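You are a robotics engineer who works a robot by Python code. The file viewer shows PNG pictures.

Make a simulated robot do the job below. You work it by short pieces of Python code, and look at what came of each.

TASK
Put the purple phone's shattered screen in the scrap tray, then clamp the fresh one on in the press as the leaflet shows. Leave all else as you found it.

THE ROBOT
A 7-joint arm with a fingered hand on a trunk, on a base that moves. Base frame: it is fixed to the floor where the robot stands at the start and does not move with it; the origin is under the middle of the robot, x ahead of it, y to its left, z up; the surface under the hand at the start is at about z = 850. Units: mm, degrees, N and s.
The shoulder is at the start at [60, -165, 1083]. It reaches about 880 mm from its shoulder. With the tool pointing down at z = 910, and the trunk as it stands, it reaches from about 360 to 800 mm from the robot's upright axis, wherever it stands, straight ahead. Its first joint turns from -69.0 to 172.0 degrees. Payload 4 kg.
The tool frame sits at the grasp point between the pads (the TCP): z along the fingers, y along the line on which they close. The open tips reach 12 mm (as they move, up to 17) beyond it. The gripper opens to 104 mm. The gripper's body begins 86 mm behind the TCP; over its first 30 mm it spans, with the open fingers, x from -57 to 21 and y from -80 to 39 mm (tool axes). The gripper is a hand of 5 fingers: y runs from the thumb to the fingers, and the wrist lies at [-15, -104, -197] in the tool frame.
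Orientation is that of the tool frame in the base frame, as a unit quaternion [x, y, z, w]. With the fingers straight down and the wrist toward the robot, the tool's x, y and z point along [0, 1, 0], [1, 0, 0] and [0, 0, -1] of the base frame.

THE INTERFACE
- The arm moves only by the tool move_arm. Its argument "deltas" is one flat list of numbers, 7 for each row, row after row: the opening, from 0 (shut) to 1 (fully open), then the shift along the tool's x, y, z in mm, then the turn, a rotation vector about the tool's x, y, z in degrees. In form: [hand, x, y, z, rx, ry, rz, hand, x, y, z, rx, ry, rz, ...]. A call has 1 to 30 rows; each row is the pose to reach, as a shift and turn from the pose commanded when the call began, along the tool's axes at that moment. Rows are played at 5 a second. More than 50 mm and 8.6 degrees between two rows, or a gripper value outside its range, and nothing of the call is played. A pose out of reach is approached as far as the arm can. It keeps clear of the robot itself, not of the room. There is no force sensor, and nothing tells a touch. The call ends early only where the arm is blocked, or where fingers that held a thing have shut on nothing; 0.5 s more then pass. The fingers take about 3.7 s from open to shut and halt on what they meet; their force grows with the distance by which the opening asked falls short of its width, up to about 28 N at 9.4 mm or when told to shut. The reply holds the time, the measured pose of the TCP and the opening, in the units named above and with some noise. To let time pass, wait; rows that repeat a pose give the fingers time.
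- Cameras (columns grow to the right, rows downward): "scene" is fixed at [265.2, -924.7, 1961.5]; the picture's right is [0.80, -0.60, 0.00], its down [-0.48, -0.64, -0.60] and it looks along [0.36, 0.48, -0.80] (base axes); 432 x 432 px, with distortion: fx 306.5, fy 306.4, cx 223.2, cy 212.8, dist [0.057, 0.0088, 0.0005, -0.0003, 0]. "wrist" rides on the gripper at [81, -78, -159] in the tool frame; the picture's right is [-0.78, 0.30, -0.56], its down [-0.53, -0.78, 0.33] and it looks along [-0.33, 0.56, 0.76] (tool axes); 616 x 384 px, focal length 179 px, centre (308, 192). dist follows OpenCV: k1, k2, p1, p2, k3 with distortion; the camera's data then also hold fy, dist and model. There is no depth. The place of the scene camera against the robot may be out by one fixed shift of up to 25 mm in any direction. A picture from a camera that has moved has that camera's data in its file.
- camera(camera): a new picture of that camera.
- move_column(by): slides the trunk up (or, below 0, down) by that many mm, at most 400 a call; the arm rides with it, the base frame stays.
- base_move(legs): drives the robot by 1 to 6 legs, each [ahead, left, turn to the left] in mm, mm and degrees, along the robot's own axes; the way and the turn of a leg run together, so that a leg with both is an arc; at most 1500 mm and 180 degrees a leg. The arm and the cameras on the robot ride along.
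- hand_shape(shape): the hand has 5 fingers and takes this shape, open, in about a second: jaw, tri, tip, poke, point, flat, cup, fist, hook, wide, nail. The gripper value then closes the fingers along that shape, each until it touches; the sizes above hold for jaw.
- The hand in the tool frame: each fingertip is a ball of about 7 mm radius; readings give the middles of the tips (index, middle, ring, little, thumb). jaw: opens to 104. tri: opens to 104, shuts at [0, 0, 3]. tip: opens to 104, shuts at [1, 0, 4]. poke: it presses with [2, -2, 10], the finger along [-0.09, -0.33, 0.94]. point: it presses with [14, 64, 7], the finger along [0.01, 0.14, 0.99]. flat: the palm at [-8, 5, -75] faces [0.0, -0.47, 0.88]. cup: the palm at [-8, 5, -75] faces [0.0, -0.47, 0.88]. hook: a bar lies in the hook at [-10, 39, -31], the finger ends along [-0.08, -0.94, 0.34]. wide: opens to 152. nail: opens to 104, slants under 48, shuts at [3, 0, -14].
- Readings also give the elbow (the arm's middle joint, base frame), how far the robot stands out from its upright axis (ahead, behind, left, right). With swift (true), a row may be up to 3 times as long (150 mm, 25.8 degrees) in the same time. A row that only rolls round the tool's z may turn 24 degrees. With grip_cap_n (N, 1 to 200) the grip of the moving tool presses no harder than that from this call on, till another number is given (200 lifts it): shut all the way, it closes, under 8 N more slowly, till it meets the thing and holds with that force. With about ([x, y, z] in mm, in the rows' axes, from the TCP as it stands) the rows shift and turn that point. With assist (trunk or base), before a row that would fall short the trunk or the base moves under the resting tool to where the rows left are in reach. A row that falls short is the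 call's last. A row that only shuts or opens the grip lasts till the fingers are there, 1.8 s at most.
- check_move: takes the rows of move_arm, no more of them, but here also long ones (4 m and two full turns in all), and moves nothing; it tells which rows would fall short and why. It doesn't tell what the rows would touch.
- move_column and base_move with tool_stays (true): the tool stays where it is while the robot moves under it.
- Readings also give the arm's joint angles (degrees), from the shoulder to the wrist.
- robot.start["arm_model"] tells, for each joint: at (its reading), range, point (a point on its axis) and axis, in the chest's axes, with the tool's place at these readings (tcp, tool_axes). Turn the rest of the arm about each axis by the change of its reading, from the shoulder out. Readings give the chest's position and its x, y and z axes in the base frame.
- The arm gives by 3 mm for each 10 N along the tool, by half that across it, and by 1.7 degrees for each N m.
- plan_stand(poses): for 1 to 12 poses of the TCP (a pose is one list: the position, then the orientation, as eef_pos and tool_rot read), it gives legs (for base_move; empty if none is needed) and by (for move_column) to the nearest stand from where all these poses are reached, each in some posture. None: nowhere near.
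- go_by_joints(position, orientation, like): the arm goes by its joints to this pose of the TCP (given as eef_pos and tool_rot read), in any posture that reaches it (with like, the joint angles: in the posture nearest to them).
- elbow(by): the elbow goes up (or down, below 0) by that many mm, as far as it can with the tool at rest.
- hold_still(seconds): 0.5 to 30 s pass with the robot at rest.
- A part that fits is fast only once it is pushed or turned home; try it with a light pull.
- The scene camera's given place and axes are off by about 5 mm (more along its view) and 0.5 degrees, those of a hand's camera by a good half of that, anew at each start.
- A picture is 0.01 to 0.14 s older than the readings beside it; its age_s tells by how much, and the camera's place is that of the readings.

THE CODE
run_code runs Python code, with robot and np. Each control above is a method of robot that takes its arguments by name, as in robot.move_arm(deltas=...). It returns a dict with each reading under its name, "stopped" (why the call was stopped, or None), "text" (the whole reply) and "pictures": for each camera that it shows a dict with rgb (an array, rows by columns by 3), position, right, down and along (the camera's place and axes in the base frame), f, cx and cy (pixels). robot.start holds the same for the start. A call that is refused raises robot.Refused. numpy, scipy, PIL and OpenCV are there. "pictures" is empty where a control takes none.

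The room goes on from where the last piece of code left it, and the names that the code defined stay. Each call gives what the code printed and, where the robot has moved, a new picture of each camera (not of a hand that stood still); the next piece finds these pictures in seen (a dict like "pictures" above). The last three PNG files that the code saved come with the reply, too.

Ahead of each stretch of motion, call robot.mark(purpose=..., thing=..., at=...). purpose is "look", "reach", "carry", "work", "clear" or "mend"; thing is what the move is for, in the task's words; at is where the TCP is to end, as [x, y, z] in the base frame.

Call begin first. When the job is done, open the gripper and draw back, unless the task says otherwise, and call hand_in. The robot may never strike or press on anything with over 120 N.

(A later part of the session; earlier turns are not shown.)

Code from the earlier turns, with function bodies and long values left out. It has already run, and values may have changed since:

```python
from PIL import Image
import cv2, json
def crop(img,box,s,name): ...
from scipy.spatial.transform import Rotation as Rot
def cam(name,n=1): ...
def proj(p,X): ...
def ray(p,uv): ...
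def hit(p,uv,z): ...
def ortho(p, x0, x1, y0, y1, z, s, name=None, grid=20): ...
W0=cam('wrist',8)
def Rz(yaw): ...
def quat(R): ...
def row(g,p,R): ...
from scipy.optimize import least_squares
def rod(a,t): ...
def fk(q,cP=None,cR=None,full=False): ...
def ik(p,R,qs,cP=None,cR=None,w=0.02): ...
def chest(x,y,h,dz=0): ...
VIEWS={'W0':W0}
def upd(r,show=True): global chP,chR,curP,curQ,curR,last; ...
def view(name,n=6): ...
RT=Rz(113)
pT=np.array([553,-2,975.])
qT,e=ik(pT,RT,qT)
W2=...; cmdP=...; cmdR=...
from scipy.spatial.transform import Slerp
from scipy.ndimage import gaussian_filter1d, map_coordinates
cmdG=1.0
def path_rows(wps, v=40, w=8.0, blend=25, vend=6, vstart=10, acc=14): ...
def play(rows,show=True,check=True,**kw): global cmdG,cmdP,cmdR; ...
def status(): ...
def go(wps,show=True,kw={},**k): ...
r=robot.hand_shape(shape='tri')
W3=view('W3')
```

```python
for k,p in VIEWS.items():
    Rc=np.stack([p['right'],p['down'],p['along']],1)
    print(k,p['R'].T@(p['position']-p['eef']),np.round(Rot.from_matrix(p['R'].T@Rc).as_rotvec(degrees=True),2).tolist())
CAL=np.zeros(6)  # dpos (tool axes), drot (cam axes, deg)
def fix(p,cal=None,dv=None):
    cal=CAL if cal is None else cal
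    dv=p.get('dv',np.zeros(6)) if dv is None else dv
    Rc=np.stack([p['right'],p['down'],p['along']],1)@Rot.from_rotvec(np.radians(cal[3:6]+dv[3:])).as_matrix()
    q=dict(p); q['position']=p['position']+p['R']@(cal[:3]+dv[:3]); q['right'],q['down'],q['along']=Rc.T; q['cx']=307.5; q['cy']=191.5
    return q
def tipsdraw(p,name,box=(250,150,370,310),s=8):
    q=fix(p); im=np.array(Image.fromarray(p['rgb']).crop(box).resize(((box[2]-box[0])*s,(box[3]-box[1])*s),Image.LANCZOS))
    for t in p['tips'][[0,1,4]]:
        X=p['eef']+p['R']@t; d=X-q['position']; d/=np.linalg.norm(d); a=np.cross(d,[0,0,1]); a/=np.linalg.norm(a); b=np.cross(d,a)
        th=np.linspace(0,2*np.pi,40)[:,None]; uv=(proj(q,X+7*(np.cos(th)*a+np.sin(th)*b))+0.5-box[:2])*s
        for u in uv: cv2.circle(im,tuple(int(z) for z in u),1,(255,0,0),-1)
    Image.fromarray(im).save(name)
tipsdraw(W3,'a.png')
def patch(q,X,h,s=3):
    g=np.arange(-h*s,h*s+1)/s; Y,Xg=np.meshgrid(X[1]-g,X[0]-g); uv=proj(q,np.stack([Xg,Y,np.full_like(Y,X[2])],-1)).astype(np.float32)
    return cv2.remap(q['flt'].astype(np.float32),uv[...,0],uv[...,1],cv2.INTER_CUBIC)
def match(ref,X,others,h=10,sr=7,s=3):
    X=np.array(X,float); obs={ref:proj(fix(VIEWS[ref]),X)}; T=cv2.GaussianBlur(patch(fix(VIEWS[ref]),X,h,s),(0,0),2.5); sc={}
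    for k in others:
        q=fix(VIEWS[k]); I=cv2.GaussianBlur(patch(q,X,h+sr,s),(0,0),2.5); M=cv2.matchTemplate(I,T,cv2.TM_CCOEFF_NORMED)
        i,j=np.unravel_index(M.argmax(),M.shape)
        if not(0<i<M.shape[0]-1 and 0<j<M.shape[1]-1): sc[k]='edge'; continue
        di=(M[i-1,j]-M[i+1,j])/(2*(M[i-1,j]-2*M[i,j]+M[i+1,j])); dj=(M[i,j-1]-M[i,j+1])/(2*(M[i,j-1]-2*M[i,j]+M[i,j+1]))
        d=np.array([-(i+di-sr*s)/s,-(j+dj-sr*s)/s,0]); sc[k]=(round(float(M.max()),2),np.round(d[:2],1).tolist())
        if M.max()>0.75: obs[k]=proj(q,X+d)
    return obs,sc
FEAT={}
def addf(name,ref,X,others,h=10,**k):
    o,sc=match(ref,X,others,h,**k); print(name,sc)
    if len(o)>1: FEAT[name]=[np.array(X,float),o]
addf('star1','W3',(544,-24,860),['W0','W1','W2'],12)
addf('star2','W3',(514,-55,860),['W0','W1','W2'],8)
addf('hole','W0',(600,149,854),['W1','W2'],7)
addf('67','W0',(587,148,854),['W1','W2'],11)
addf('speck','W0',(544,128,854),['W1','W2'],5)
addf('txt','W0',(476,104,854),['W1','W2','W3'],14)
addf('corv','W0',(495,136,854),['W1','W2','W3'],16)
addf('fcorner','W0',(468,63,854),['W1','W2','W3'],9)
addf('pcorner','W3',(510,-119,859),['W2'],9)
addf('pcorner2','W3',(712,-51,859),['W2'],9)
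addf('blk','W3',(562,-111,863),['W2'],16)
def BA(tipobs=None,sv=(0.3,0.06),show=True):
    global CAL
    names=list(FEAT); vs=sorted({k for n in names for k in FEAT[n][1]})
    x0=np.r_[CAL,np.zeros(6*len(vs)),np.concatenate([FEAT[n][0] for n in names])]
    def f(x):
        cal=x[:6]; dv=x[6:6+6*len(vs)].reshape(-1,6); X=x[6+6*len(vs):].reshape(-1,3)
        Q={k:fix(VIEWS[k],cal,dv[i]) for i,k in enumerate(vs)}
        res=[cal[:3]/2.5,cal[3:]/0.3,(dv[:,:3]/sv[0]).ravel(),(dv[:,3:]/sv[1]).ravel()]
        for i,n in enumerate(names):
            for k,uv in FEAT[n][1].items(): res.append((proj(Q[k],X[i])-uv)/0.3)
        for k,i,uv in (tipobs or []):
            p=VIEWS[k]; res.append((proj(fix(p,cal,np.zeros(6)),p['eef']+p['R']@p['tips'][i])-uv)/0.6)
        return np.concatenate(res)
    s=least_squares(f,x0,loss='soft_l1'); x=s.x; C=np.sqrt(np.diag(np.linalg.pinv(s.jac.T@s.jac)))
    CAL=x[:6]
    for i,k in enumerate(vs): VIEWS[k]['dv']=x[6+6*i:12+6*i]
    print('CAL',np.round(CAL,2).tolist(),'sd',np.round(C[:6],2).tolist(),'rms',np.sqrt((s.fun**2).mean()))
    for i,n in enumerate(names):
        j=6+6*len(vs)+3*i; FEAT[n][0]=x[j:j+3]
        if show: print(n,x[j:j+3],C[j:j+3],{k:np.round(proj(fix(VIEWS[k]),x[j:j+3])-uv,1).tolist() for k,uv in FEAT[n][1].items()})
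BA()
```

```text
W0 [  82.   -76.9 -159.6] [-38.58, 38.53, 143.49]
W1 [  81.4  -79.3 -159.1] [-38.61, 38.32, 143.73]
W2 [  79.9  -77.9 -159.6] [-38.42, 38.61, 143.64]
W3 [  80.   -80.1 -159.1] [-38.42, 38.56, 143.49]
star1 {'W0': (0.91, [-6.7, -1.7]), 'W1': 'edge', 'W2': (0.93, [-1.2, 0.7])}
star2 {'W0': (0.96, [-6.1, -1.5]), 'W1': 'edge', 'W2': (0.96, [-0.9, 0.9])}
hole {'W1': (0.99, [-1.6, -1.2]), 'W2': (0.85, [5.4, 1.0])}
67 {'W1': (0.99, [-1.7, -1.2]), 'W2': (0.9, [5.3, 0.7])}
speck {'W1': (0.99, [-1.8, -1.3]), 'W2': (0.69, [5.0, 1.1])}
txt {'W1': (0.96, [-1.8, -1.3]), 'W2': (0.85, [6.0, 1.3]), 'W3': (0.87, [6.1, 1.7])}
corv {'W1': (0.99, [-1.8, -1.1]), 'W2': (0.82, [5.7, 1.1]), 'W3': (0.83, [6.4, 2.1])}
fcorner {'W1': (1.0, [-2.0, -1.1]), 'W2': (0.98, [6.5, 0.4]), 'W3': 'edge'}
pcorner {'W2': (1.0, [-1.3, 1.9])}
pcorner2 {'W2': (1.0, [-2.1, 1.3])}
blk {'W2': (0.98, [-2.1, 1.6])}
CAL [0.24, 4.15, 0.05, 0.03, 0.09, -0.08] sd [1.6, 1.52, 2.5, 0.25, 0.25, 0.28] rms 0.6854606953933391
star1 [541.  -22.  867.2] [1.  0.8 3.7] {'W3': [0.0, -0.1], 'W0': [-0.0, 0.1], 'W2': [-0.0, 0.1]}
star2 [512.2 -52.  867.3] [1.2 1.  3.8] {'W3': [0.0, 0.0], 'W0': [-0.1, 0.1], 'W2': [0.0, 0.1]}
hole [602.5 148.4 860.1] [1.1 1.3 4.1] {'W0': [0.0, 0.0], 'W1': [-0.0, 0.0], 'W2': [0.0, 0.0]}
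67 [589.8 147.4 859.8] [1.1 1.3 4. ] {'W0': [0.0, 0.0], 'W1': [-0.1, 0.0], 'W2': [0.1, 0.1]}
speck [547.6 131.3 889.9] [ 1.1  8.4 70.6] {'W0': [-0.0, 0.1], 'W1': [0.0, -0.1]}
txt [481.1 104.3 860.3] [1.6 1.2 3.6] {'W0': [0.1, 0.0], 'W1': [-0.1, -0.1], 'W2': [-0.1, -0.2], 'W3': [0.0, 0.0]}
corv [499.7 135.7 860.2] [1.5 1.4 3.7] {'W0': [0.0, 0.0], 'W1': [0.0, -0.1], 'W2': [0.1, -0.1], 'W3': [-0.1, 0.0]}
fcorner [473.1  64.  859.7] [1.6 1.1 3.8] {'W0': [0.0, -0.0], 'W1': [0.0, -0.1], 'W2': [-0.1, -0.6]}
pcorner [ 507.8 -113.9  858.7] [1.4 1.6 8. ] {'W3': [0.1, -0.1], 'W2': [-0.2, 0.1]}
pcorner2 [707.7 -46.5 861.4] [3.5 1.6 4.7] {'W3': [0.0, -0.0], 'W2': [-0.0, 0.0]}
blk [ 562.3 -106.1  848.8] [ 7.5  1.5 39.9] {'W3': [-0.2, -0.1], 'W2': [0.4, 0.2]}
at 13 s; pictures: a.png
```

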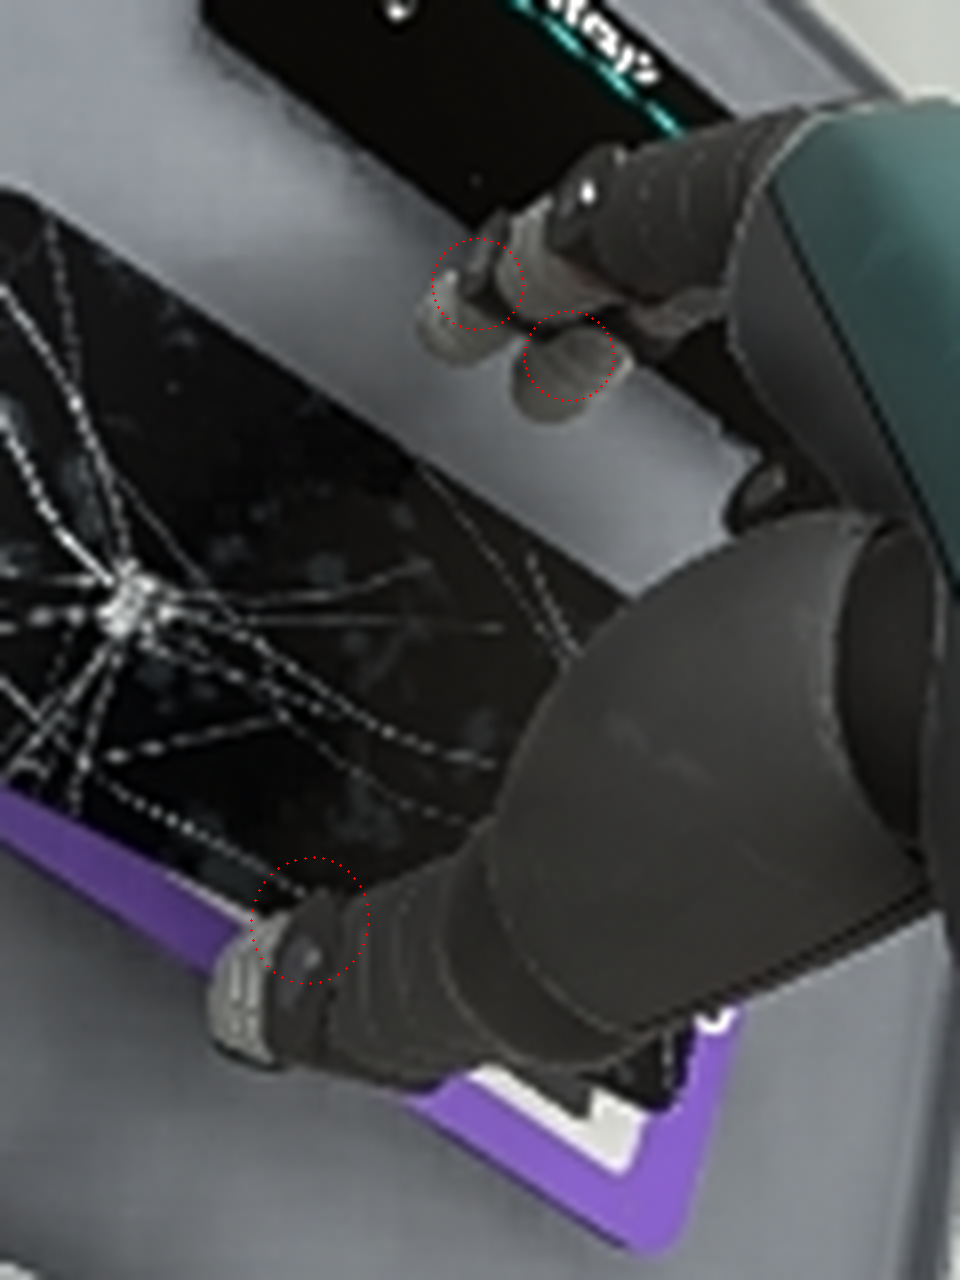

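```python
MP=np.array([81,-78.3,-159.3]); MR=Rot.from_rotvec([-38.51,38.5,143.59],degrees=True).as_matrix()
def fix(p,cal=None,dv=None):
    cal=CAL if cal is None else cal
    dv=p.get('dv',np.zeros(6)) if dv is None else dv
    R=p['R']@Rot.from_rotvec(np.radians(dv[3:])).as_matrix(); E=p['eef']+dv[:3]
    Rc=R@MR@Rot.from_rotvec(np.radians(cal[3:6])).as_matrix()
    q=dict(p); q['position']=E+R@(MP+cal[:3]); q['right'],q['down'],q['along']=Rc.T; q['cx']=307.5; q['cy']=191.5; q['E']=E; q['RR']=R
    return q
def tipsdraw(p,name=None,box=(250,150,370,310),s=8):
    q=fix(p); im=np.array(Image.fromarray(p['rgb']).crop(box).resize(((box[2]-box[0])*s,(box[3]-box[1])*s),Image.LANCZOS))
    for t in p['tips'][[0,1,4]]:
        X=q['E']+q['RR']@t; d=X-q['position']; d/=np.linalg.norm(d); a=np.cross(d,[0,0,1]); a/=np.linalg.norm(a); b=np.cross(d,a)
        th=np.linspace(0,2*np.pi,40)[:,None]; uv=(proj(q,X+7*(np.cos(th)*a+np.sin(th)*b))+0.5-box[:2])*s
        for u in uv: cv2.circle(im,tuple(int(z) for z in u),1,(255,0,0),-1)
    if name: Image.fromarray(im).save(name)
    return im
for p in VIEWS.values(): p.pop('dv',None)
W0['tips']=np.array(robot.start['fingertips'])
for it in range(2):
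    zs=FEAT['star1'][0][2]; zf=FEAT['txt'][0][2]
    FEAT={}
    addf('star1','W3',(541,-22,zs),['W0','W1','W2'],12)
    addf('star2','W3',(513,-51,zs),['W0','W1','W2'],8)
    addf('hole','W0',(602,148,zf),['W1','W2'],7)
    addf('67','W0',(590,147,zf),['W1','W2'],11)
    addf('txt','W0',(481,104,zf),['W1','W2','W3'],14)
    addf('corv','W0',(500,136,zf),['W1','W2','W3'],16)
    addf('pcorner','W3',(508,-114,862),['W2'],9)
    addf('pcorner2','W3',(707,-47,862),['W2'],9)
    addf('matc','W3',(372,148,857),['W2'],25)
    BA()
Image.fromarray(np.hstack([tipsdraw(W2,s=6),tipsdraw(W3,s=6)])).save('a.png')
```

```text
star1 {'W0': (0.92, [-0.0, -0.0]), 'W1': (0.9, [1.9, -1.2]), 'W2': (0.94, [-0.3, -0.4])}
star2 {'W0': (0.96, [0.3, -0.1]), 'W1': (0.95, [1.9, -1.4]), 'W2': (0.96, [-0.1, -0.5])}
hole {'W1': (0.99, [1.6, -0.5]), 'W2': (0.84, [-0.2, -0.4])}
67 {'W1': (0.99, [1.5, -0.5]), 'W2': (0.9, [-0.4, -0.8])}
txt {'W1': (0.97, [1.3, -1.0]), 'W2': (0.85, [0.3, -0.7]), 'W3': (0.88, [0.2, 0.2])}
corv {'W1': (1.0, [1.2, -0.7]), 'W2': (0.82, [0.0, -0.8]), 'W3': (0.83, [0.3, 0.6])}
pcorner {'W2': (1.0, [-0.1, -0.1])}
pcorner2 {'W2': (1.0, [-0.6, -0.0])}
matc {'W2': (0.98, [0.2, -2.9])}
CAL [-0.41, 3.13, 0.04, 0.15, 0.27, -0.04] sd [1.56, 1.4, 2.5, 0.25, 0.28, 0.28] rms 0.5053492313037927
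star1 [541.8 -22.6 868.9] [0.8 0.7 3.5] {'W3': [0.0, 0.0], 'W0': [0.1, -0.1], 'W1': [-0.2, 0.2], 'W2': [0.0, 0.1]}
star2 [514.1 -51.5 869. ] [1.  0.9 3.6] {'W3': [0.0, 0.1], 'W0': [0.1, 0.1], 'W1': [-0.2, 0.1], 'W2': [0.1, 0.1]}
hole [602.5 146.8 862.5] [0.9 1.2 3.9] {'W0': [0.0, -0.1], 'W1': [-0.0, 0.1], 'W2': [-0.0, -0.0]}
67 [590.6 145.8 862.1] [1.  1.2 3.8] {'W0': [0.0, -0.1], 'W1': [-0.0, 0.1], 'W2': [-0.0, -0.0]}
txt [482.2 102.9 862.3] [1.4 1.1 3.4] {'W0': [0.1, -0.0], 'W1': [-0.1, -0.1], 'W2': [-0.0, -0.2], 'W3': [-0.0, -0.0]}
corv [501.1 134.9 862.5] [1.4 1.2 3.5] {'W0': [0.0, -0.0], 'W1': [0.0, -0.1], 'W2': [0.0, -0.2], 'W3': [-0.1, -0.1]}
pcorner [ 508.9 -113.9  862.2] [1.2 1.4 7.9] {'W3': [0.1, -0.1], 'W2': [-0.1, 0.1]}
pcorner2 [707.1 -47.1 863. ] [3.4 1.5 4.6] {'W3': [0.0, -0.1], 'W2': [-0.0, 0.1]}
matc [375.6 142.6 861.9] [2.6 3.7 4.2] {'W3': [-0.2, -0.1], 'W2': [0.3, 0.1]}
star1 {'W0': (0.91, [-0.1, 0.2]), 'W1': (0.9, [0.3, -0.2]), 'W2': (0.94, [-0.1, 0.1])}
star2 {'W0': (0.96, [0.1, 0.1]), 'W1': (0.95, [0.3, -0.4]), 'W2': (0.97, [-0.1, -0.1])}
hole {'W1': (0.99, [0.2, 0.1]), 'W2': (0.85, [0.2, 0.2])}
67 {'W1': (0.99, [0.2, 0.1]), 'W2': (0.9, [0.1, 0.0])}
txt {'W1': (0.97, [0.0, -0.3]), 'W2': (0.85, [0.4, -0.2]), 'W3': (0.88, [0.1, 0.0])}
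corv {'W1': (1.0, [-0.1, -0.0]), 'W2': (0.82, [0.3, -0.1]), 'W3': (0.82, [0.2, 0.5])}
pcorner {'W2': (1.0, [-0.0, 0.1])}
pcorner2 {'W2': (1.0, [-0.3, -0.0])}
matc {'W2': (0.98, [0.7, -2.8])}
CAL [-0.34, 3.08, 0.04, 0.15, 0.27, -0.04] sd [1.55, 1.39, 2.5, 0.25, 0.28, 0.28] rms 0.5079262419279934
star1 [541.  -22.  868.8] [0.8 0.7 3.5] {'W3': [0.0, -0.0], 'W0': [0.1, -0.0], 'W1': [-0.2, 0.2], 'W2': [0.0, 0.1]}
star2 [513.  -51.1 868.9] [1.1 0.9 3.6] {'W3': [0.0, 0.1], 'W0': [0.1, 0.1], 'W1': [-0.2, 0.1], 'W2': [0.1, 0.0]}
hole [602.1 148.1 862.4] [0.9 1.2 3.9] {'W0': [0.0, -0.1], 'W1': [-0.0, 0.1], 'W2': [-0.0, -0.0]}
67 [590.1 147.1 862.2] [1.  1.2 3.9] {'W0': [0.0, -0.1], 'W1': [-0.0, 0.1], 'W2': [-0.0, -0.0]}
txt [481.  103.9 862.3] [1.4 1.1 3.4] {'W0': [0.1, -0.0], 'W1': [-0.1, -0.1], 'W2': [-0.0, -0.2], 'W3': [-0.0, -0.0]}
corv [500.  136.1 862.4] [1.4 1.2 3.5] {'W0': [0.0, -0.0], 'W1': [0.0, -0.1], 'W2': [0.0, -0.2], 'W3': [-0.1, -0.0]}
pcorner [ 507.9 -114.   861.8] [1.3 1.4 7.8] {'W3': [0.1, -0.0], 'W2': [-0.1, 0.1]}
pcorner2 [705.7 -47.4 863.3] [3.4 1.5 4.6] {'W3': [0.0, -0.1], 'W2': [-0.0, 0.1]}
matc [375.4 141.4 861.9] [2.6 3.7 4.2] {'W3': [-0.2, -0.1], 'W2': [0.3, 0.1]}
at 13 s; pictures: a.png
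```

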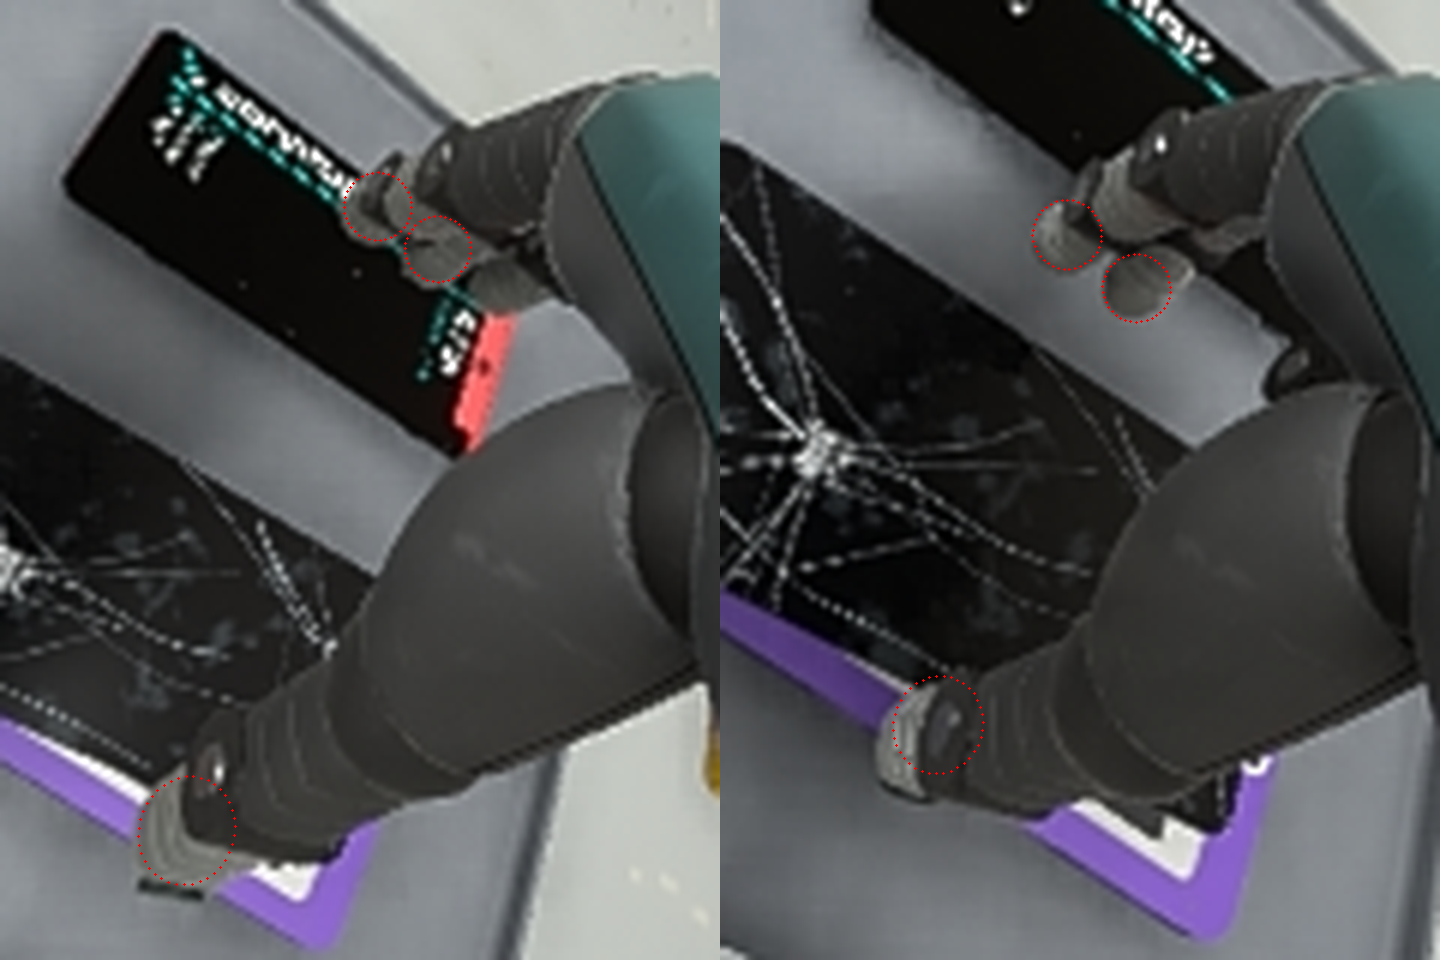

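```python
HM=np.zeros((384,616),np.uint8)
cv2.fillPoly(HM,[np.array([[295,180],[320,163],[365,155],[385,165],[415,185],[480,236],[616,262],[616,384],[410,384],[405,335],[380,310],[362,275],[325,290],[290,306],[265,302],[266,270],[300,250],[318,222],[300,205]])],255)
def autof(ref,others,zs,n=60,h=9,thr=0.9,tag=None,mask=None):
    p=VIEWS[ref]; g=cv2.GaussianBlur(cv2.cvtColor(p['rgb'],cv2.COLOR_RGB2GRAY),(0,0),1)
    m=255-cv2.dilate(HM,np.ones((21,21),np.uint8))
    if mask is not None: m=m&mask
    c=cv2.goodFeaturesToTrack(g,n,0.01,10,mask=m,blockSize=7)[:,0]
    return c
def lk(a,b,zplane=860,n=150):
    A,B=VIEWS[a],VIEWS[b]; qa,qb=fix(A),fix(B); out=[]
    gb=cv2.GaussianBlur(B['flt'].mean(2).astype(np.float32),(0,0),0.9); ga=cv2.GaussianBlur(A['flt'].mean(2).astype(np.float32),(0,0),0.9)
    for uv in autof(a,None,None,n):
        best=None
        for z in (zplane,200,0):
            if ray(qa,uv)[2]>-0.15: continue
            sq=uv+np.array([[-8,-8],[8,-8],[8,8],[-8,8]],np.float32)
            sb=np.array([proj(qb,hit(qa,u,z)) for u in sq],np.float32); H=cv2.getPerspectiveTransform(sq.astype(np.float32),sb)
            g=np.arange(-12,13); U,V=np.meshgrid(uv[0]+g,uv[1]+g); w=cv2.perspectiveTransform(np.stack([U,V],-1).astype(np.float32),H)
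            if w[...,0].min()<0 or w[...,0].max()>615 or w[...,1].min()<0 or w[...,1].max()>383 or min(uv)<9 or uv[1]>374: continue
            if HM[w[4:-4,4:-4,1].astype(int),w[4:-4,4:-4,0].astype(int)].any(): continue
            I=cv2.remap(gb,w[...,0],w[...,1],cv2.INTER_CUBIC); T=cv2.getRectSubPix(ga,(17,17),tuple(map(float,uv)))
            M=cv2.matchTemplate(I,T,cv2.TM_CCOEFF_NORMED); i,j=np.unravel_index(M.argmax(),M.shape)
            if M.max()<0.9: continue
            try: cc,Wm=cv2.findTransformECC(T,I,np.float32([[1,0,j],[0,1,i]]),cv2.MOTION_TRANSLATION,(3,40,1e-5),None,1)
            except cv2.error: continue
            u2=cv2.perspectiveTransform(np.float32([[uv+Wm[:,2]-4]]),H)[0,0]
            if cc>0.97 and (best is None or cc>best[0]): best=(cc,z,u2)
        if best: out.append((uv,best[2],hit(qa,uv,best[1])))
    return out
m=lk('W2','W3'); print(len(m))
for i,(u1,u2,X) in enumerate(m): FEAT['a%d'%i]=[X,{'W2':u1.astype(float),'W3':u2.astype(float)}]
for n in FEAT: FEAT[n][1].pop('W0',None)
FEAT.pop('matc')
TIPO=[('W3',0,np.array([307.1,189.6])),('W3',1,np.array([319.0,196.6]))]
BA(None,(0.2,0.06),False); print({n:FEAT[n][0] for n in ('star1','star2','txt','hole','pcorner2')})
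BA(TIPO,(0.2,0.06),False); print({n:FEAT[n][0] for n in ('star1','star2','txt','hole','pcorner2')})
print([FEAT[n][0].round(0).tolist() for n in FEAT if n[0]=='a' and FEAT[n][0][2]>700])
print({k:np.round(p.get('dv',0),2).tolist() for k,p in VIEWS.items()})
```

```text
35
CAL [0.1, 2.96, 0.04, 0.06, 0.29, -0.13] sd [1.43, 1.17, 2.5, 0.22, 0.25, 0.29] rms 0.5415029634545723
{'star1': array([541.1, -22.6, 869. ]), 'star2': array([513.1, -51.7, 869.2]), 'txt': array([481. , 103.4, 862. ]), 'hole': array([602.3, 147.9, 862. ]), 'pcorner2': array([705.5, -47.9, 864. ])}
CAL [0.07, 3.05, -0.49, 0.05, 0.31, -0.09] sd [1.28, 1.11, 1.53, 0.21, 0.25, 0.27] rms 0.5609038998273178
{'star1': array([541.1, -22.5, 869.7]), 'star2': array([513.1, -51.6, 869.9]), 'txt': array([481.2, 103.5, 862.7]), 'hole': array([602.4, 147.8, 862.7]), 'pcorner2': array([705.5, -47.9, 864.6])}
[[539.0, -140.0, 874.0], [657.0, -72.0, 863.0], [566.0, -103.0, 876.0], [553.0, -111.0, 844.0], [537.0, -126.0, 864.0], [673.0, -67.0, 873.0], [452.0, 120.0, 864.0], [264.0, 576.0, 888.0], [474.0, 61.0, 862.0], [509.0, -114.0, 863.0], [292.0, 492.0, 856.0], [486.0, -1.0, 870.0], [383.0, 152.0, 862.0], [706.0, -48.0, 865.0], [452.0, 641.0, 886.0], [417.0, -89.0, 854.0], [541.0, -106.0, 861.0], [418.0, 707.0, 883.0]]
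{'W0': [0.74, -0.23, 0.1, -0.02, -0.02, -0.01], 'W1': [0.01, -0.0, -0.02, -0.01, -0.0, 0.04], 'W2': [0.12, -0.06, 0.06, -0.02, -0.0, 0.01], 'W3': [-0.13, 0.06, -0.03, 0.03, -0.01, -0.07]}
at 13 s; pictures: none, as the robot has not moved
```

```python
def axes(h):
    a=np.radians(h); return np.array([np.cos(a),np.sin(a),0]),np.array([-np.sin(a),np.cos(a),0])
def orect(q,c,h,hu,hv,s=5,name=None,grid=10):
    # up = along heading h, left = +v ; centre c (x,y,z)
    u,v=axes(h); us=np.arange(hu*s,-hu*s,-1)/s; vs=np.arange(hv*s,-hv*s,-1)/s
    V,U=np.meshgrid(vs,us); W=np.asarray(c,float)+U[...,None]*u+V[...,None]*v
    uv=proj(q,W).astype(np.float32); im=cv2.remap(q['rgb'],uv[...,0],uv[...,1],cv2.INTER_CUBIC)
    if grid:
        ov=im.copy()
        for a in range(-(int(hu)//grid)*grid,int(hu)+1,grid):
            r=int(round((hu-a)*s)); cv2.line(ov,(0,r),(im.shape[1],r),(0,255,0) if a else (255,0,0),1)
        for a in range(-(int(hv)//grid)*grid,int(hv)+1,grid):
            r=int(round((hv-a)*s)); cv2.line(ov,(r,0),(r,im.shape[0]),(0,255,0) if a else (255,0,0),1)
        im=cv2.addWeighted(ov,0.25,im,0.75,0)
        for a in range(-(int(hu)//grid)*grid,int(hu)+1,grid): cv2.putText(im,str(a),(0,int((hu-a)*s)+4),0,0.4,(255,255,0),1)
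        for a in range(-(int(hv)//grid)*grid,int(hv)+1,grid): cv2.putText(im,str(a),(int((hv-a)*s)-10,10),0,0.4,(255,255,0),1)
    if name: Image.fromarray(im).save(name)
    return im
def gam(im,g=0.6): return (255*(im/255.)**g).astype(np.uint8)
def save(ims,name): Image.fromarray(np.hstack(ims)).save(name)
save([gam(orect(fix(VIEWS[k]),(567,-5,869.7),22,100,52)) for k in ('W1','W2','W3')],'a.png')
save([gam(orect(fix(VIEWS[k]),(533,120,862.7),21,100,52)) for k in ('W1','W2','W3')],'b.png')
save([orect(fix(VIEWS[k]),(622,-123,864),18,120,62,4) for k in ('W1','W2','W3')],'c.png')
```

```text
at 13 s; pictures: a.png, b.png, c.png
```

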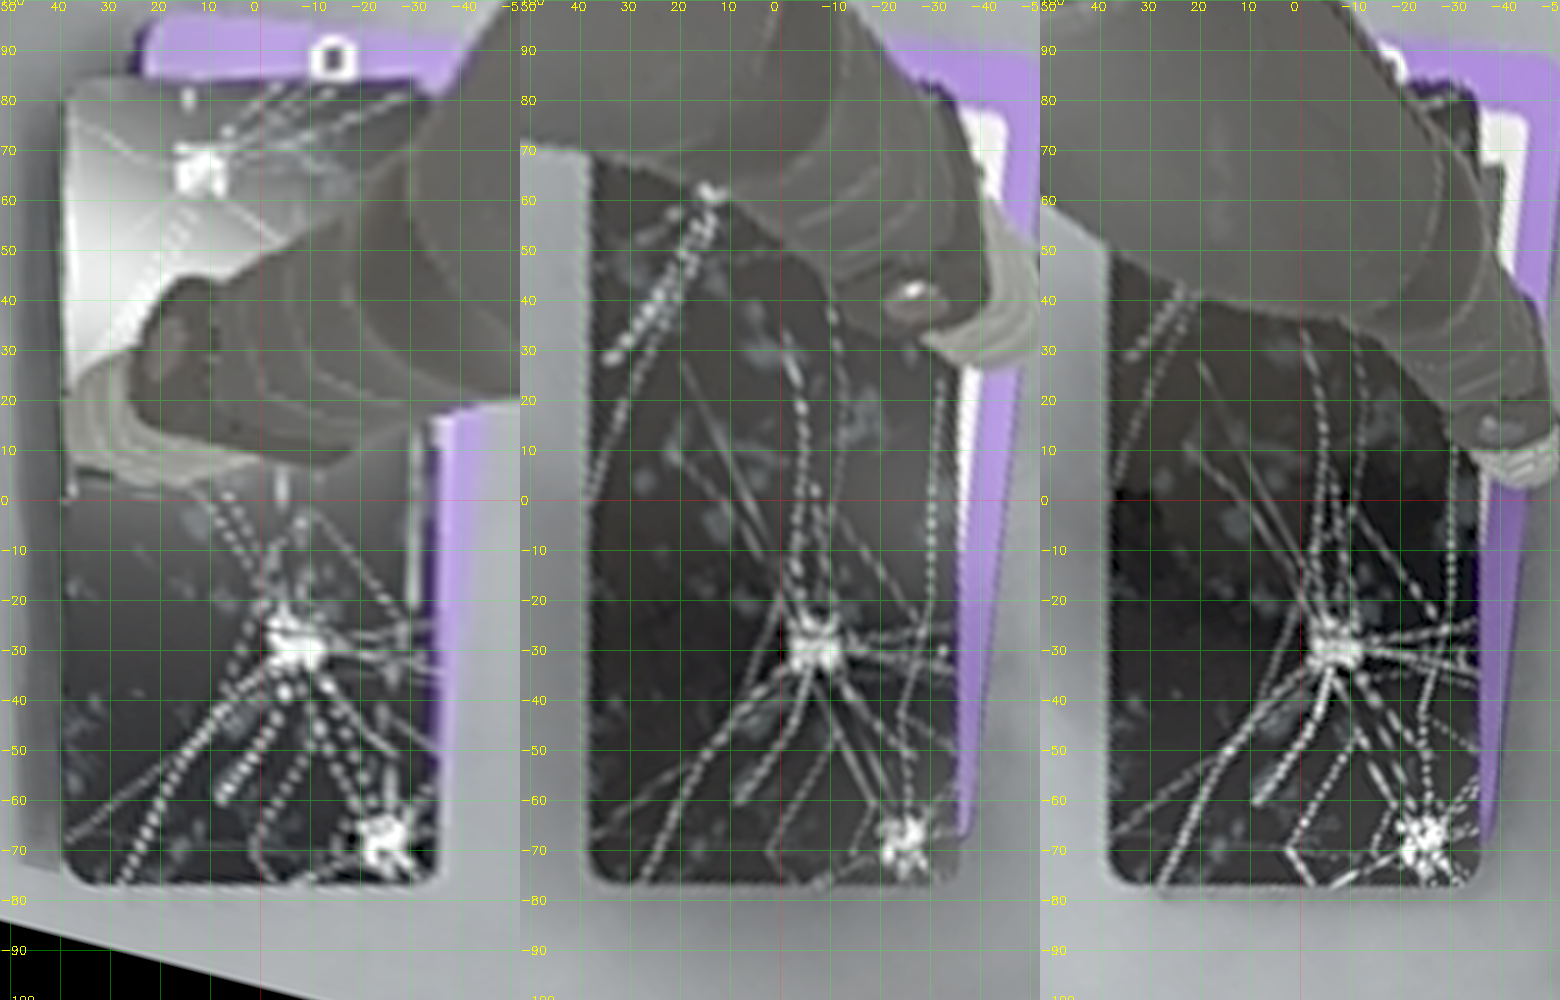

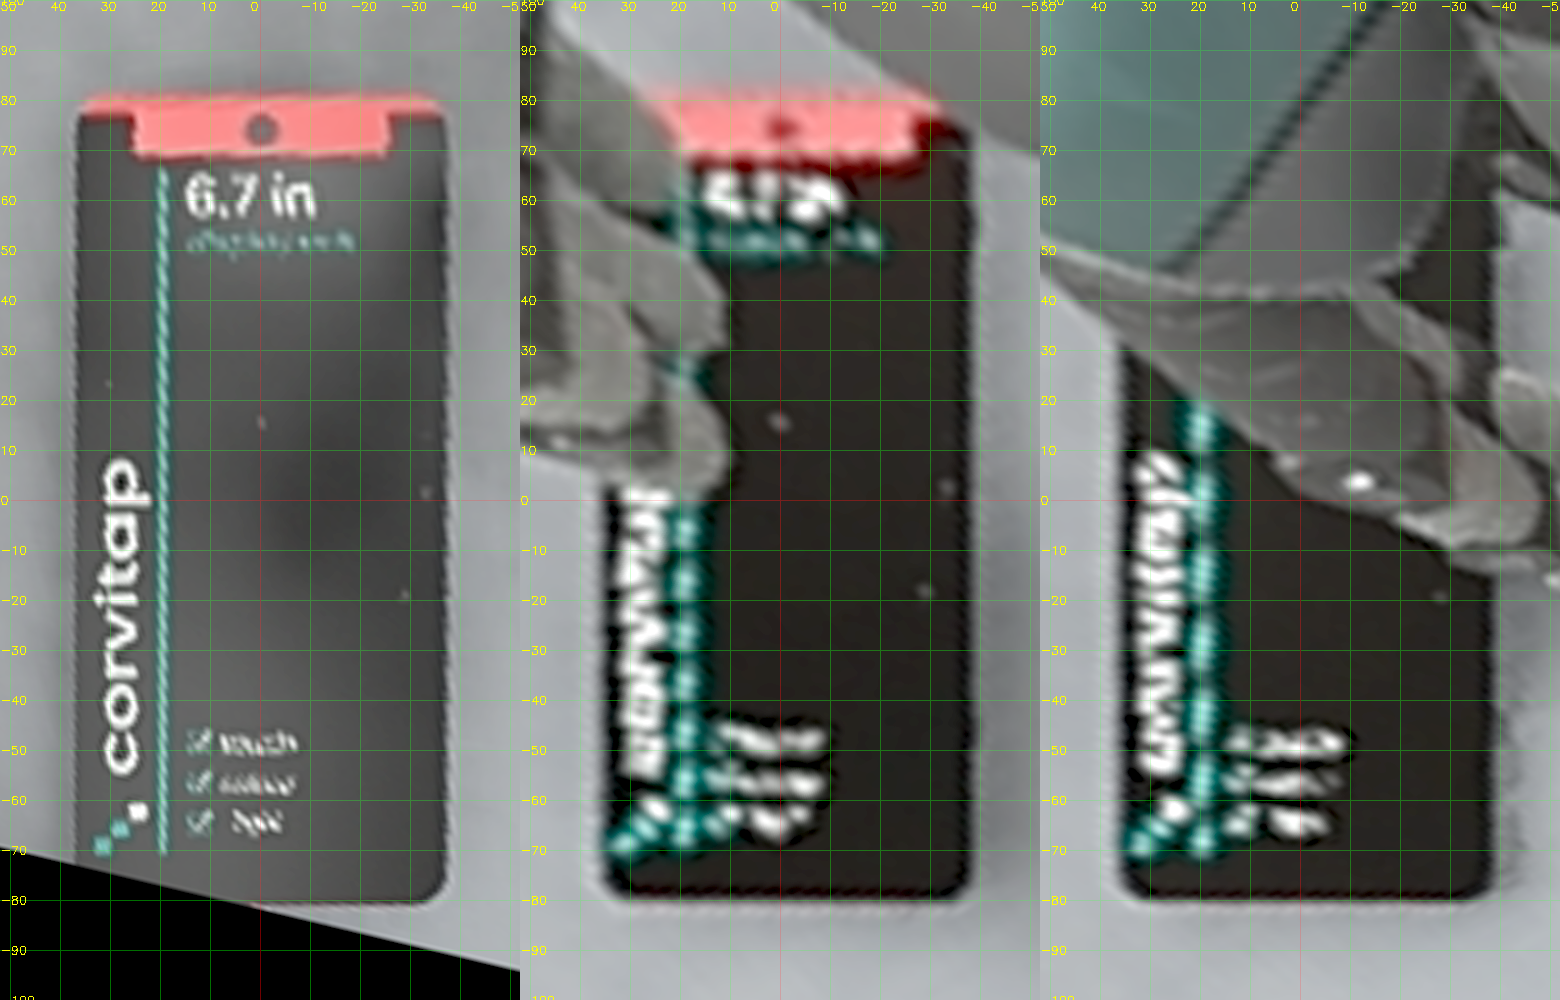

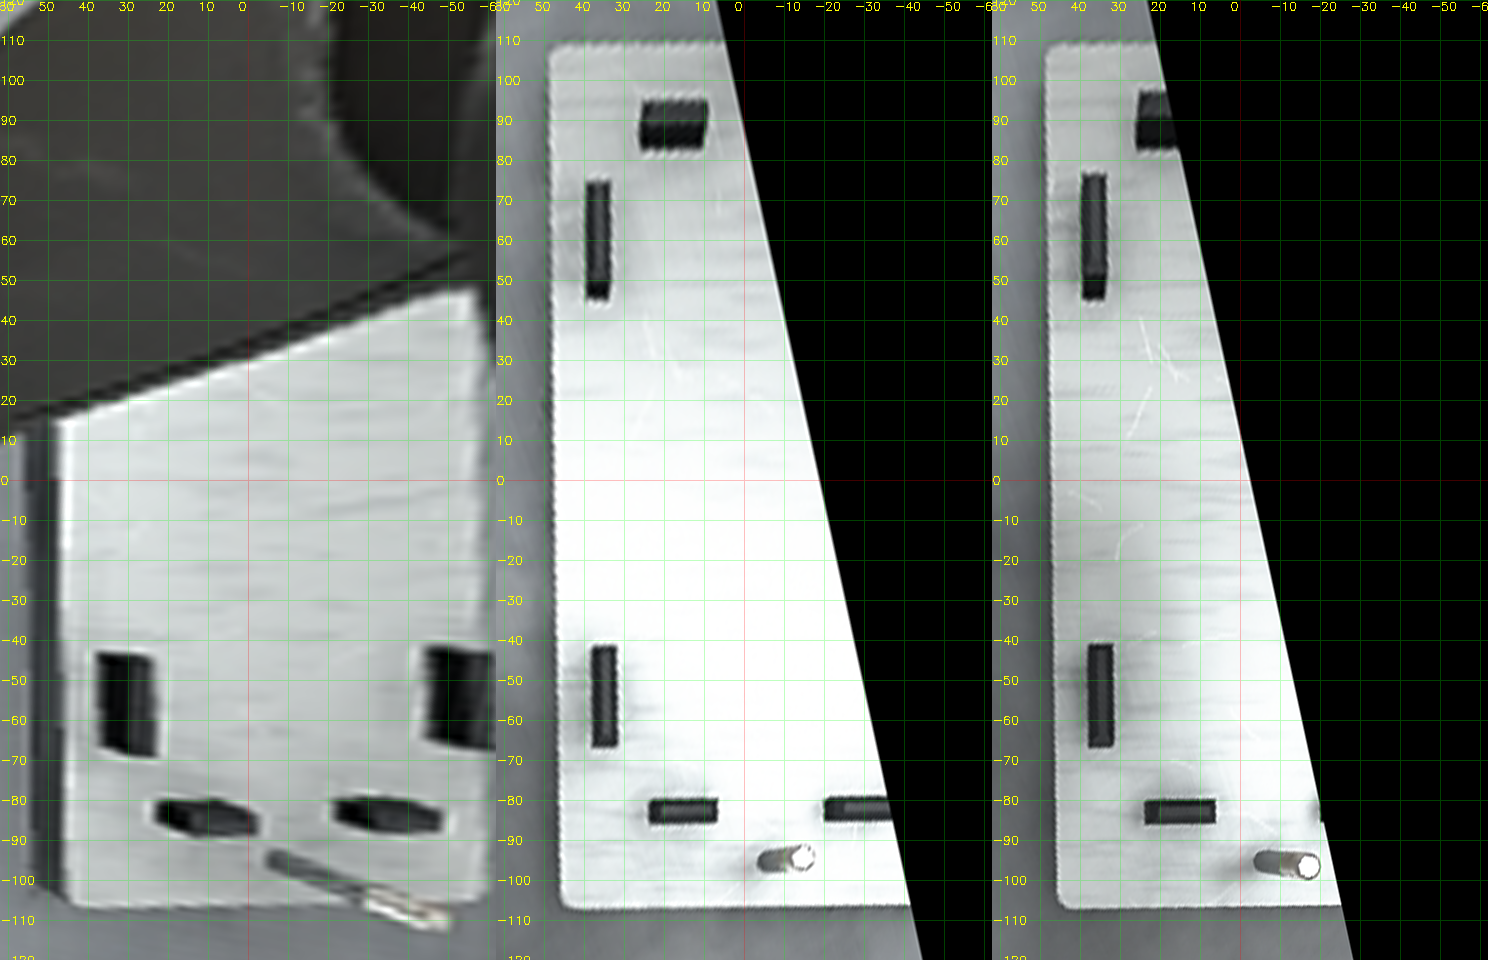

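```python
u,v=axes(22); cO=np.array([567,-5,0])+3.3*u+1.3*v
print(cO)
def tipsW(): return curP+np.array(last['fingertips'])[[0,1,4]]@curR.T
go([(cO+3*u-1.2*v+[0,0,884],Rz(112.2),0.78)])
print(tipsW(), (tipsW()-cO)@v)
W4=view('W4'); tipsdraw(W4,'a.png',(200,130,390,320),6)
```

```text
[569.6  -2.6   0. ]
t 14.1 cmd [572.8  -2.5 884. ] meas [573.5  -1.1 883.6] err [ 0.7  1.4 -0.4] rot err(tool) [0.07, 0.25, -0.17] grip 82.6
  tips [[9.5, 46.0, 5.1], [-9.5, 44.2, 3.7], [-25.0, -6.4, -56.2], [-37.7, -7.7, -62.6], [0.3, -44.4, 4.1]] 
  q [ 66.8  70.1 -60.5  95.4 116.4 -82.5 -65.3] elbow [393.8, -308.2, 1042.0] ["joints allow a turn about the tool's z of: [210.0, -120.0]"]
[[547.2  37.8 878.5]
 [565.4  43.4 879.8]
 [590.1 -42.3 879.6]] [ 45.8  44.1 -44.5]
at 14 s; pictures: scene, wrist, a.png
```

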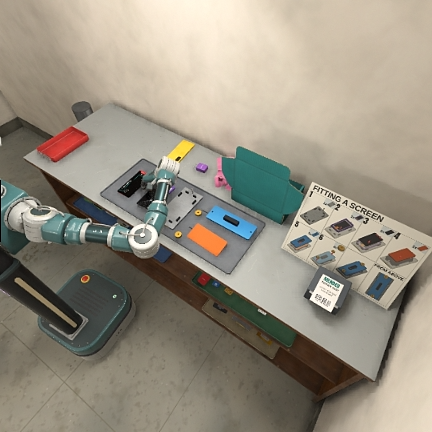

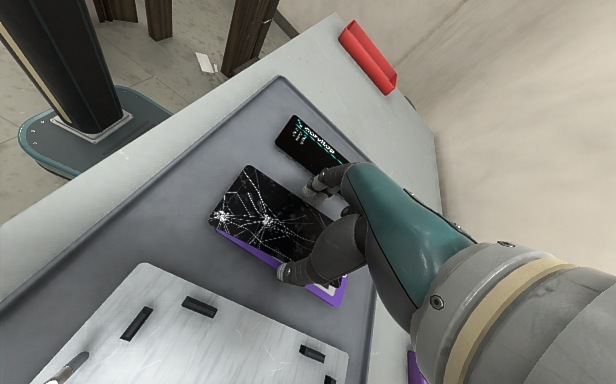

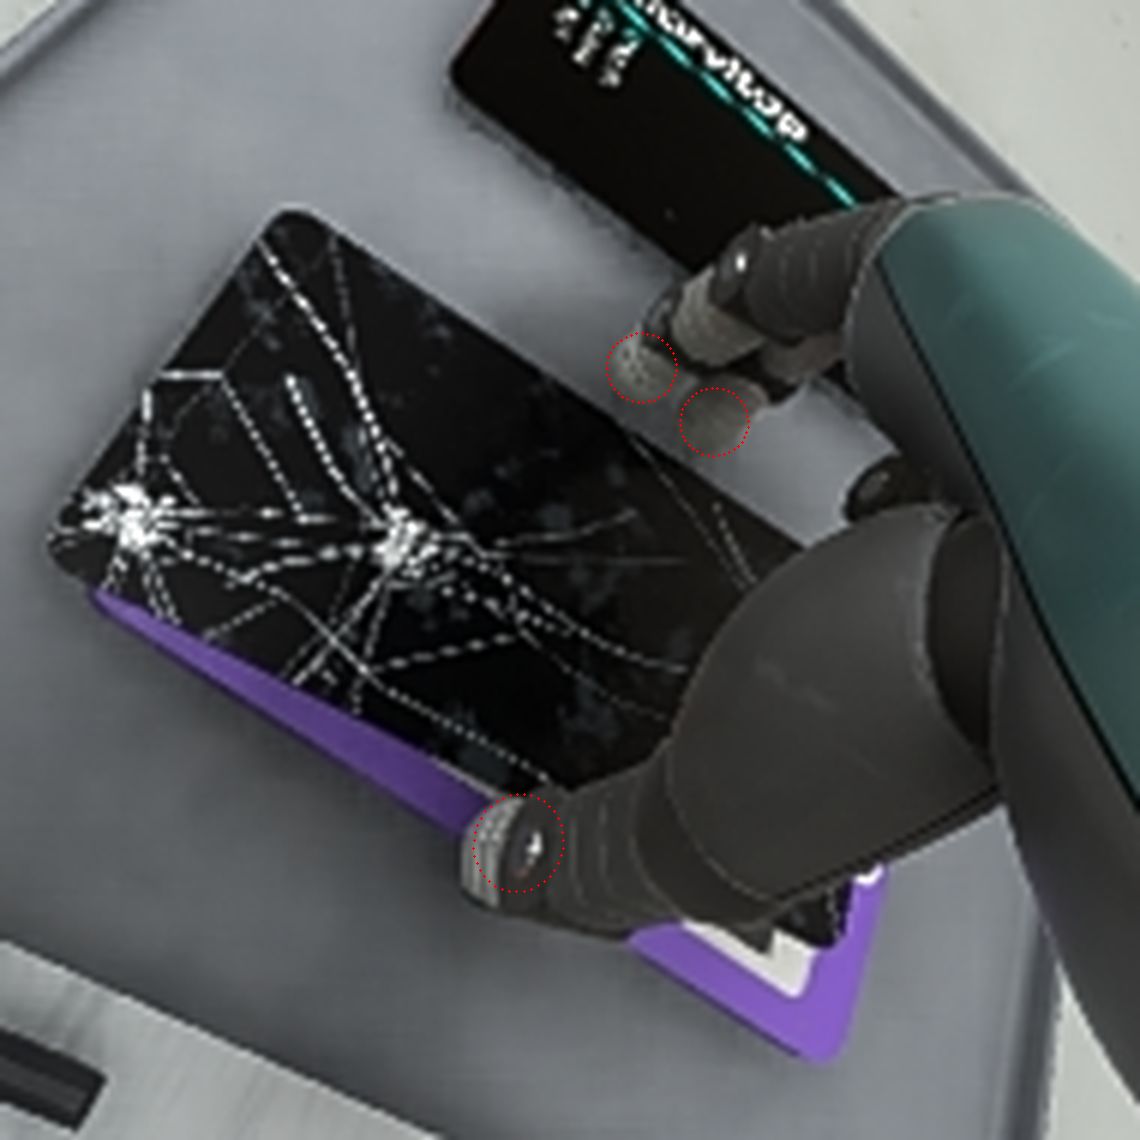

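```python
def track(ref,new,names,h=10):
    for n in names:
        X=FEAT[n][0]; o,sc=match(ref,X,[new],h); print(n,sc)
        if new in o: FEAT[n][1][new]=o[new]
track('W3','W4',['star1','star2','txt','pcorner','pcorner2'],8)
m=lk('W3','W4'); print(len(m))
for i,(u1,u2,X) in enumerate(m):
    if X[2]<500: FEAT['b%d'%i]=[X,{'W3':u1.astype(float),'W4':u2.astype(float)}]
m=lk('W2','W4')
for u1,u2,X in m:
    for n in FEAT:
        if n[0]=='a' and np.allclose(FEAT[n][1]['W2'],u1): FEAT[n][1]['W4']=u2.astype(float)
for n in [n for n in FEAT if n[0]=='b']: FEAT.pop(n)
BA(TIPO,(0.4,0.1),False); print({n:FEAT[n][0] for n in ('star1','star2','txt','hole','pcorner2')})
print({k:np.round(p.get('dv',0),2).tolist() for k,p in VIEWS.items()})
```

```text
star1 {'W4': (0.94, [0.9, 1.1])}
star2 {'W4': (0.97, [0.9, 1.0])}
txt {'W4': (0.69, [0.3, 2.9])}
pcorner {'W4': (1.0, [0.9, 1.0])}
pcorner2 {'W4': (0.99, [0.5, 1.1])}
69
CAL [0.48, 2.23, -0.39, 0.16, 0.47, -0.09] sd [1.52, 1.35, 1.56, 0.26, 0.32, 0.28] rms 0.704128815141915
{'star1': array([541.3, -22.4, 870. ]), 'star2': array([513.3, -51.5, 870.1]), 'txt': array([481.3, 103.6, 863. ]), 'hole': array([602.4, 147.8, 863.7]), 'pcorner2': array([706.6, -47.4, 863.6])}
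{'W0': [0.74, -0.23, 0.1, -0.02, -0.02, -0.01], 'W1': [0.03, -0.01, -0.04, -0.01, -0.0, 0.06], 'W2': [0.33, 0.03, 0.17, -0.02, 0.03, -0.04], 'W3': [0.06, 0.48, -0.19, 0.09, 0.01, -0.09], 'W4': [-0.63, -0.6, 0.05, -0.06, -0.08, 0.05]}
at 14 s; pictures: none, as the robot has not moved
```

```python
for k in ('W2','W3','W4'):
    p=VIEWS[k]; p['meef'],p['mR']=p['eef'],p['R']; p['eef'],p['R']=p['cmdP'],p['cmdR']
BA(TIPO,(0.4,0.1),False); print({n:FEAT[n][0] for n in ('star1','star2','txt','hole','pcorner2')})
print({k:np.round(p.get('dv',0),2).tolist() for k,p in VIEWS.items()})
for k,p in VIEWS.items():
    Rc=np.stack([p['right'],p['down'],p['along']],1)
    print(k,p['R'].T@(p['position']-p['eef']),np.round(Rot.from_matrix(p['R'].T@Rc).as_rotvec(degrees=True),2).tolist())
```

```text
CAL [-0.6, 3.01, -0.46, 0.15, 0.18, -0.01] sd [1.33, 1.27, 1.54, 0.24, 0.25, 0.26] rms 0.6868672378481809
{'star1': array([541.7, -22.3, 869.4]), 'star2': array([513.7, -51.5, 869.3]), 'txt': array([481.4, 103.6, 862.7]), 'hole': array([602.5, 148. , 863.2]), 'pcorner2': array([706.4, -47.5, 864.3])}
{'W0': [0.74, -0.23, 0.1, -0.02, -0.02, -0.01], 'W1': [0.02, -0.02, -0.01, -0.0, -0.01, 0.02], 'W2': [0.08, 0.06, 0.12, -0.01, 0.01, 0.01], 'W3': [-0.42, -0.17, -0.46, 0.03, -0.02, 0.06], 'W4': [0.23, 0.13, 0.23, -0.02, 0.0, -0.22]}
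W0 [  82.   -76.9 -159.6] [-38.58, 38.53, 143.49]
W1 [  81.4  -79.3 -159.1] [-38.61, 38.32, 143.73]
W2 [  80.6  -76.5 -159. ] [-38.43, 38.44, 143.81]
W3 [  80.7  -79.5 -158.3] [-38.43, 38.58, 143.79]
W4 [  79.9  -78.6 -158.9] [-38.2, 38.62, 143.54]
at 14 s; pictures: none, as the robot has not moved
```

```python
def view(name,n=6,a=0.35):
    p=cam('wrist',n); p['meef'],p['mR']=curP.copy(),curR.copy(); p['eef']=cmdP+a*(curP-cmdP)
    p['R']=cmdR@Rot.from_rotvec(a*Rot.from_matrix(cmdR.T@curR).as_rotvec()).as_matrix()
    p['tips']=np.array(last['fingertips']); p['cmdP']=cmdP.copy(); p['cmdR']=cmdR.copy(); VIEWS[name]=p; return p
def locate(new,ref,names,h=8,quiet=False):
    # refine the pose of view new from known features
    p=VIEWS[new]; obs=[]
    for n in names:
        o,sc=match(ref,FEAT[n][0],[new],h)
        if not quiet: print(n,sc)
        if new in o and sc[new][0]>0.85: obs.append((FEAT[n][0],o[new]))
    def f(dv):
        q=fix(p,None,dv); return np.r_[dv[:3]/1.0,dv[3:]/0.1,np.concatenate([(proj(q,X)-uv)/0.2 for X,uv in obs])]
    p['dv']=least_squares(f,np.zeros(6),loss='soft_l1').x; q=fix(p); print(new,'seen TCP - cmd',np.round(q['E']-p['cmdP'],2).tolist())
go([(cmdP+[0,0,-6.3]+0.5*v,cmdR,0.78)])
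print(tipsW(), (tipsW()-cO)@v)
W5=view('W5'); locate('W5','W4',['star1','star2','pcorner','pcorner2']); tipsdraw(W5,'a.png',(200,130,390,320),6)
```

```text
t 15.0 cmd [572.6  -2.1 877.7] meas [572.1  -2.  876.8] err [-0.5  0.1 -0.9] rot err(tool) [0.07, 0.25, -0.17] grip 80.5
  tips [[8.8, 47.2, 3.8], [-9.2, 46.6, 3.2], [-25.5, -7.7, -54.5], [-37.2, -10.0, -60.5], [0.4, -48.2, 3.2]] 
  q [ 66.1  70.  -60.7  95.4 116.1 -81.9 -65.7] elbow [393.5, -307.9, 1038.8] ["joints allow a turn about the tool's z of: [210.0, -120.0]"]
[[546.   38.3 873. ]
 [562.9  44.6 873.5]
 [590.1 -46.7 873.7]] [ 46.7  46.2 -48.6]
star1 {'W5': (0.98, [-0.8, -0.4])}
star2 {'W5': (0.98, [-0.7, -0.2])}
pcorner {'W5': (1.0, [-0.9, 0.0])}
pcorner2 {'W5': (0.99, [-1.7, -0.9])}
W5 seen TCP - cmd [0.46, 0.22, 0.4]
at 15 s; pictures: scene, wrist, a.png
```

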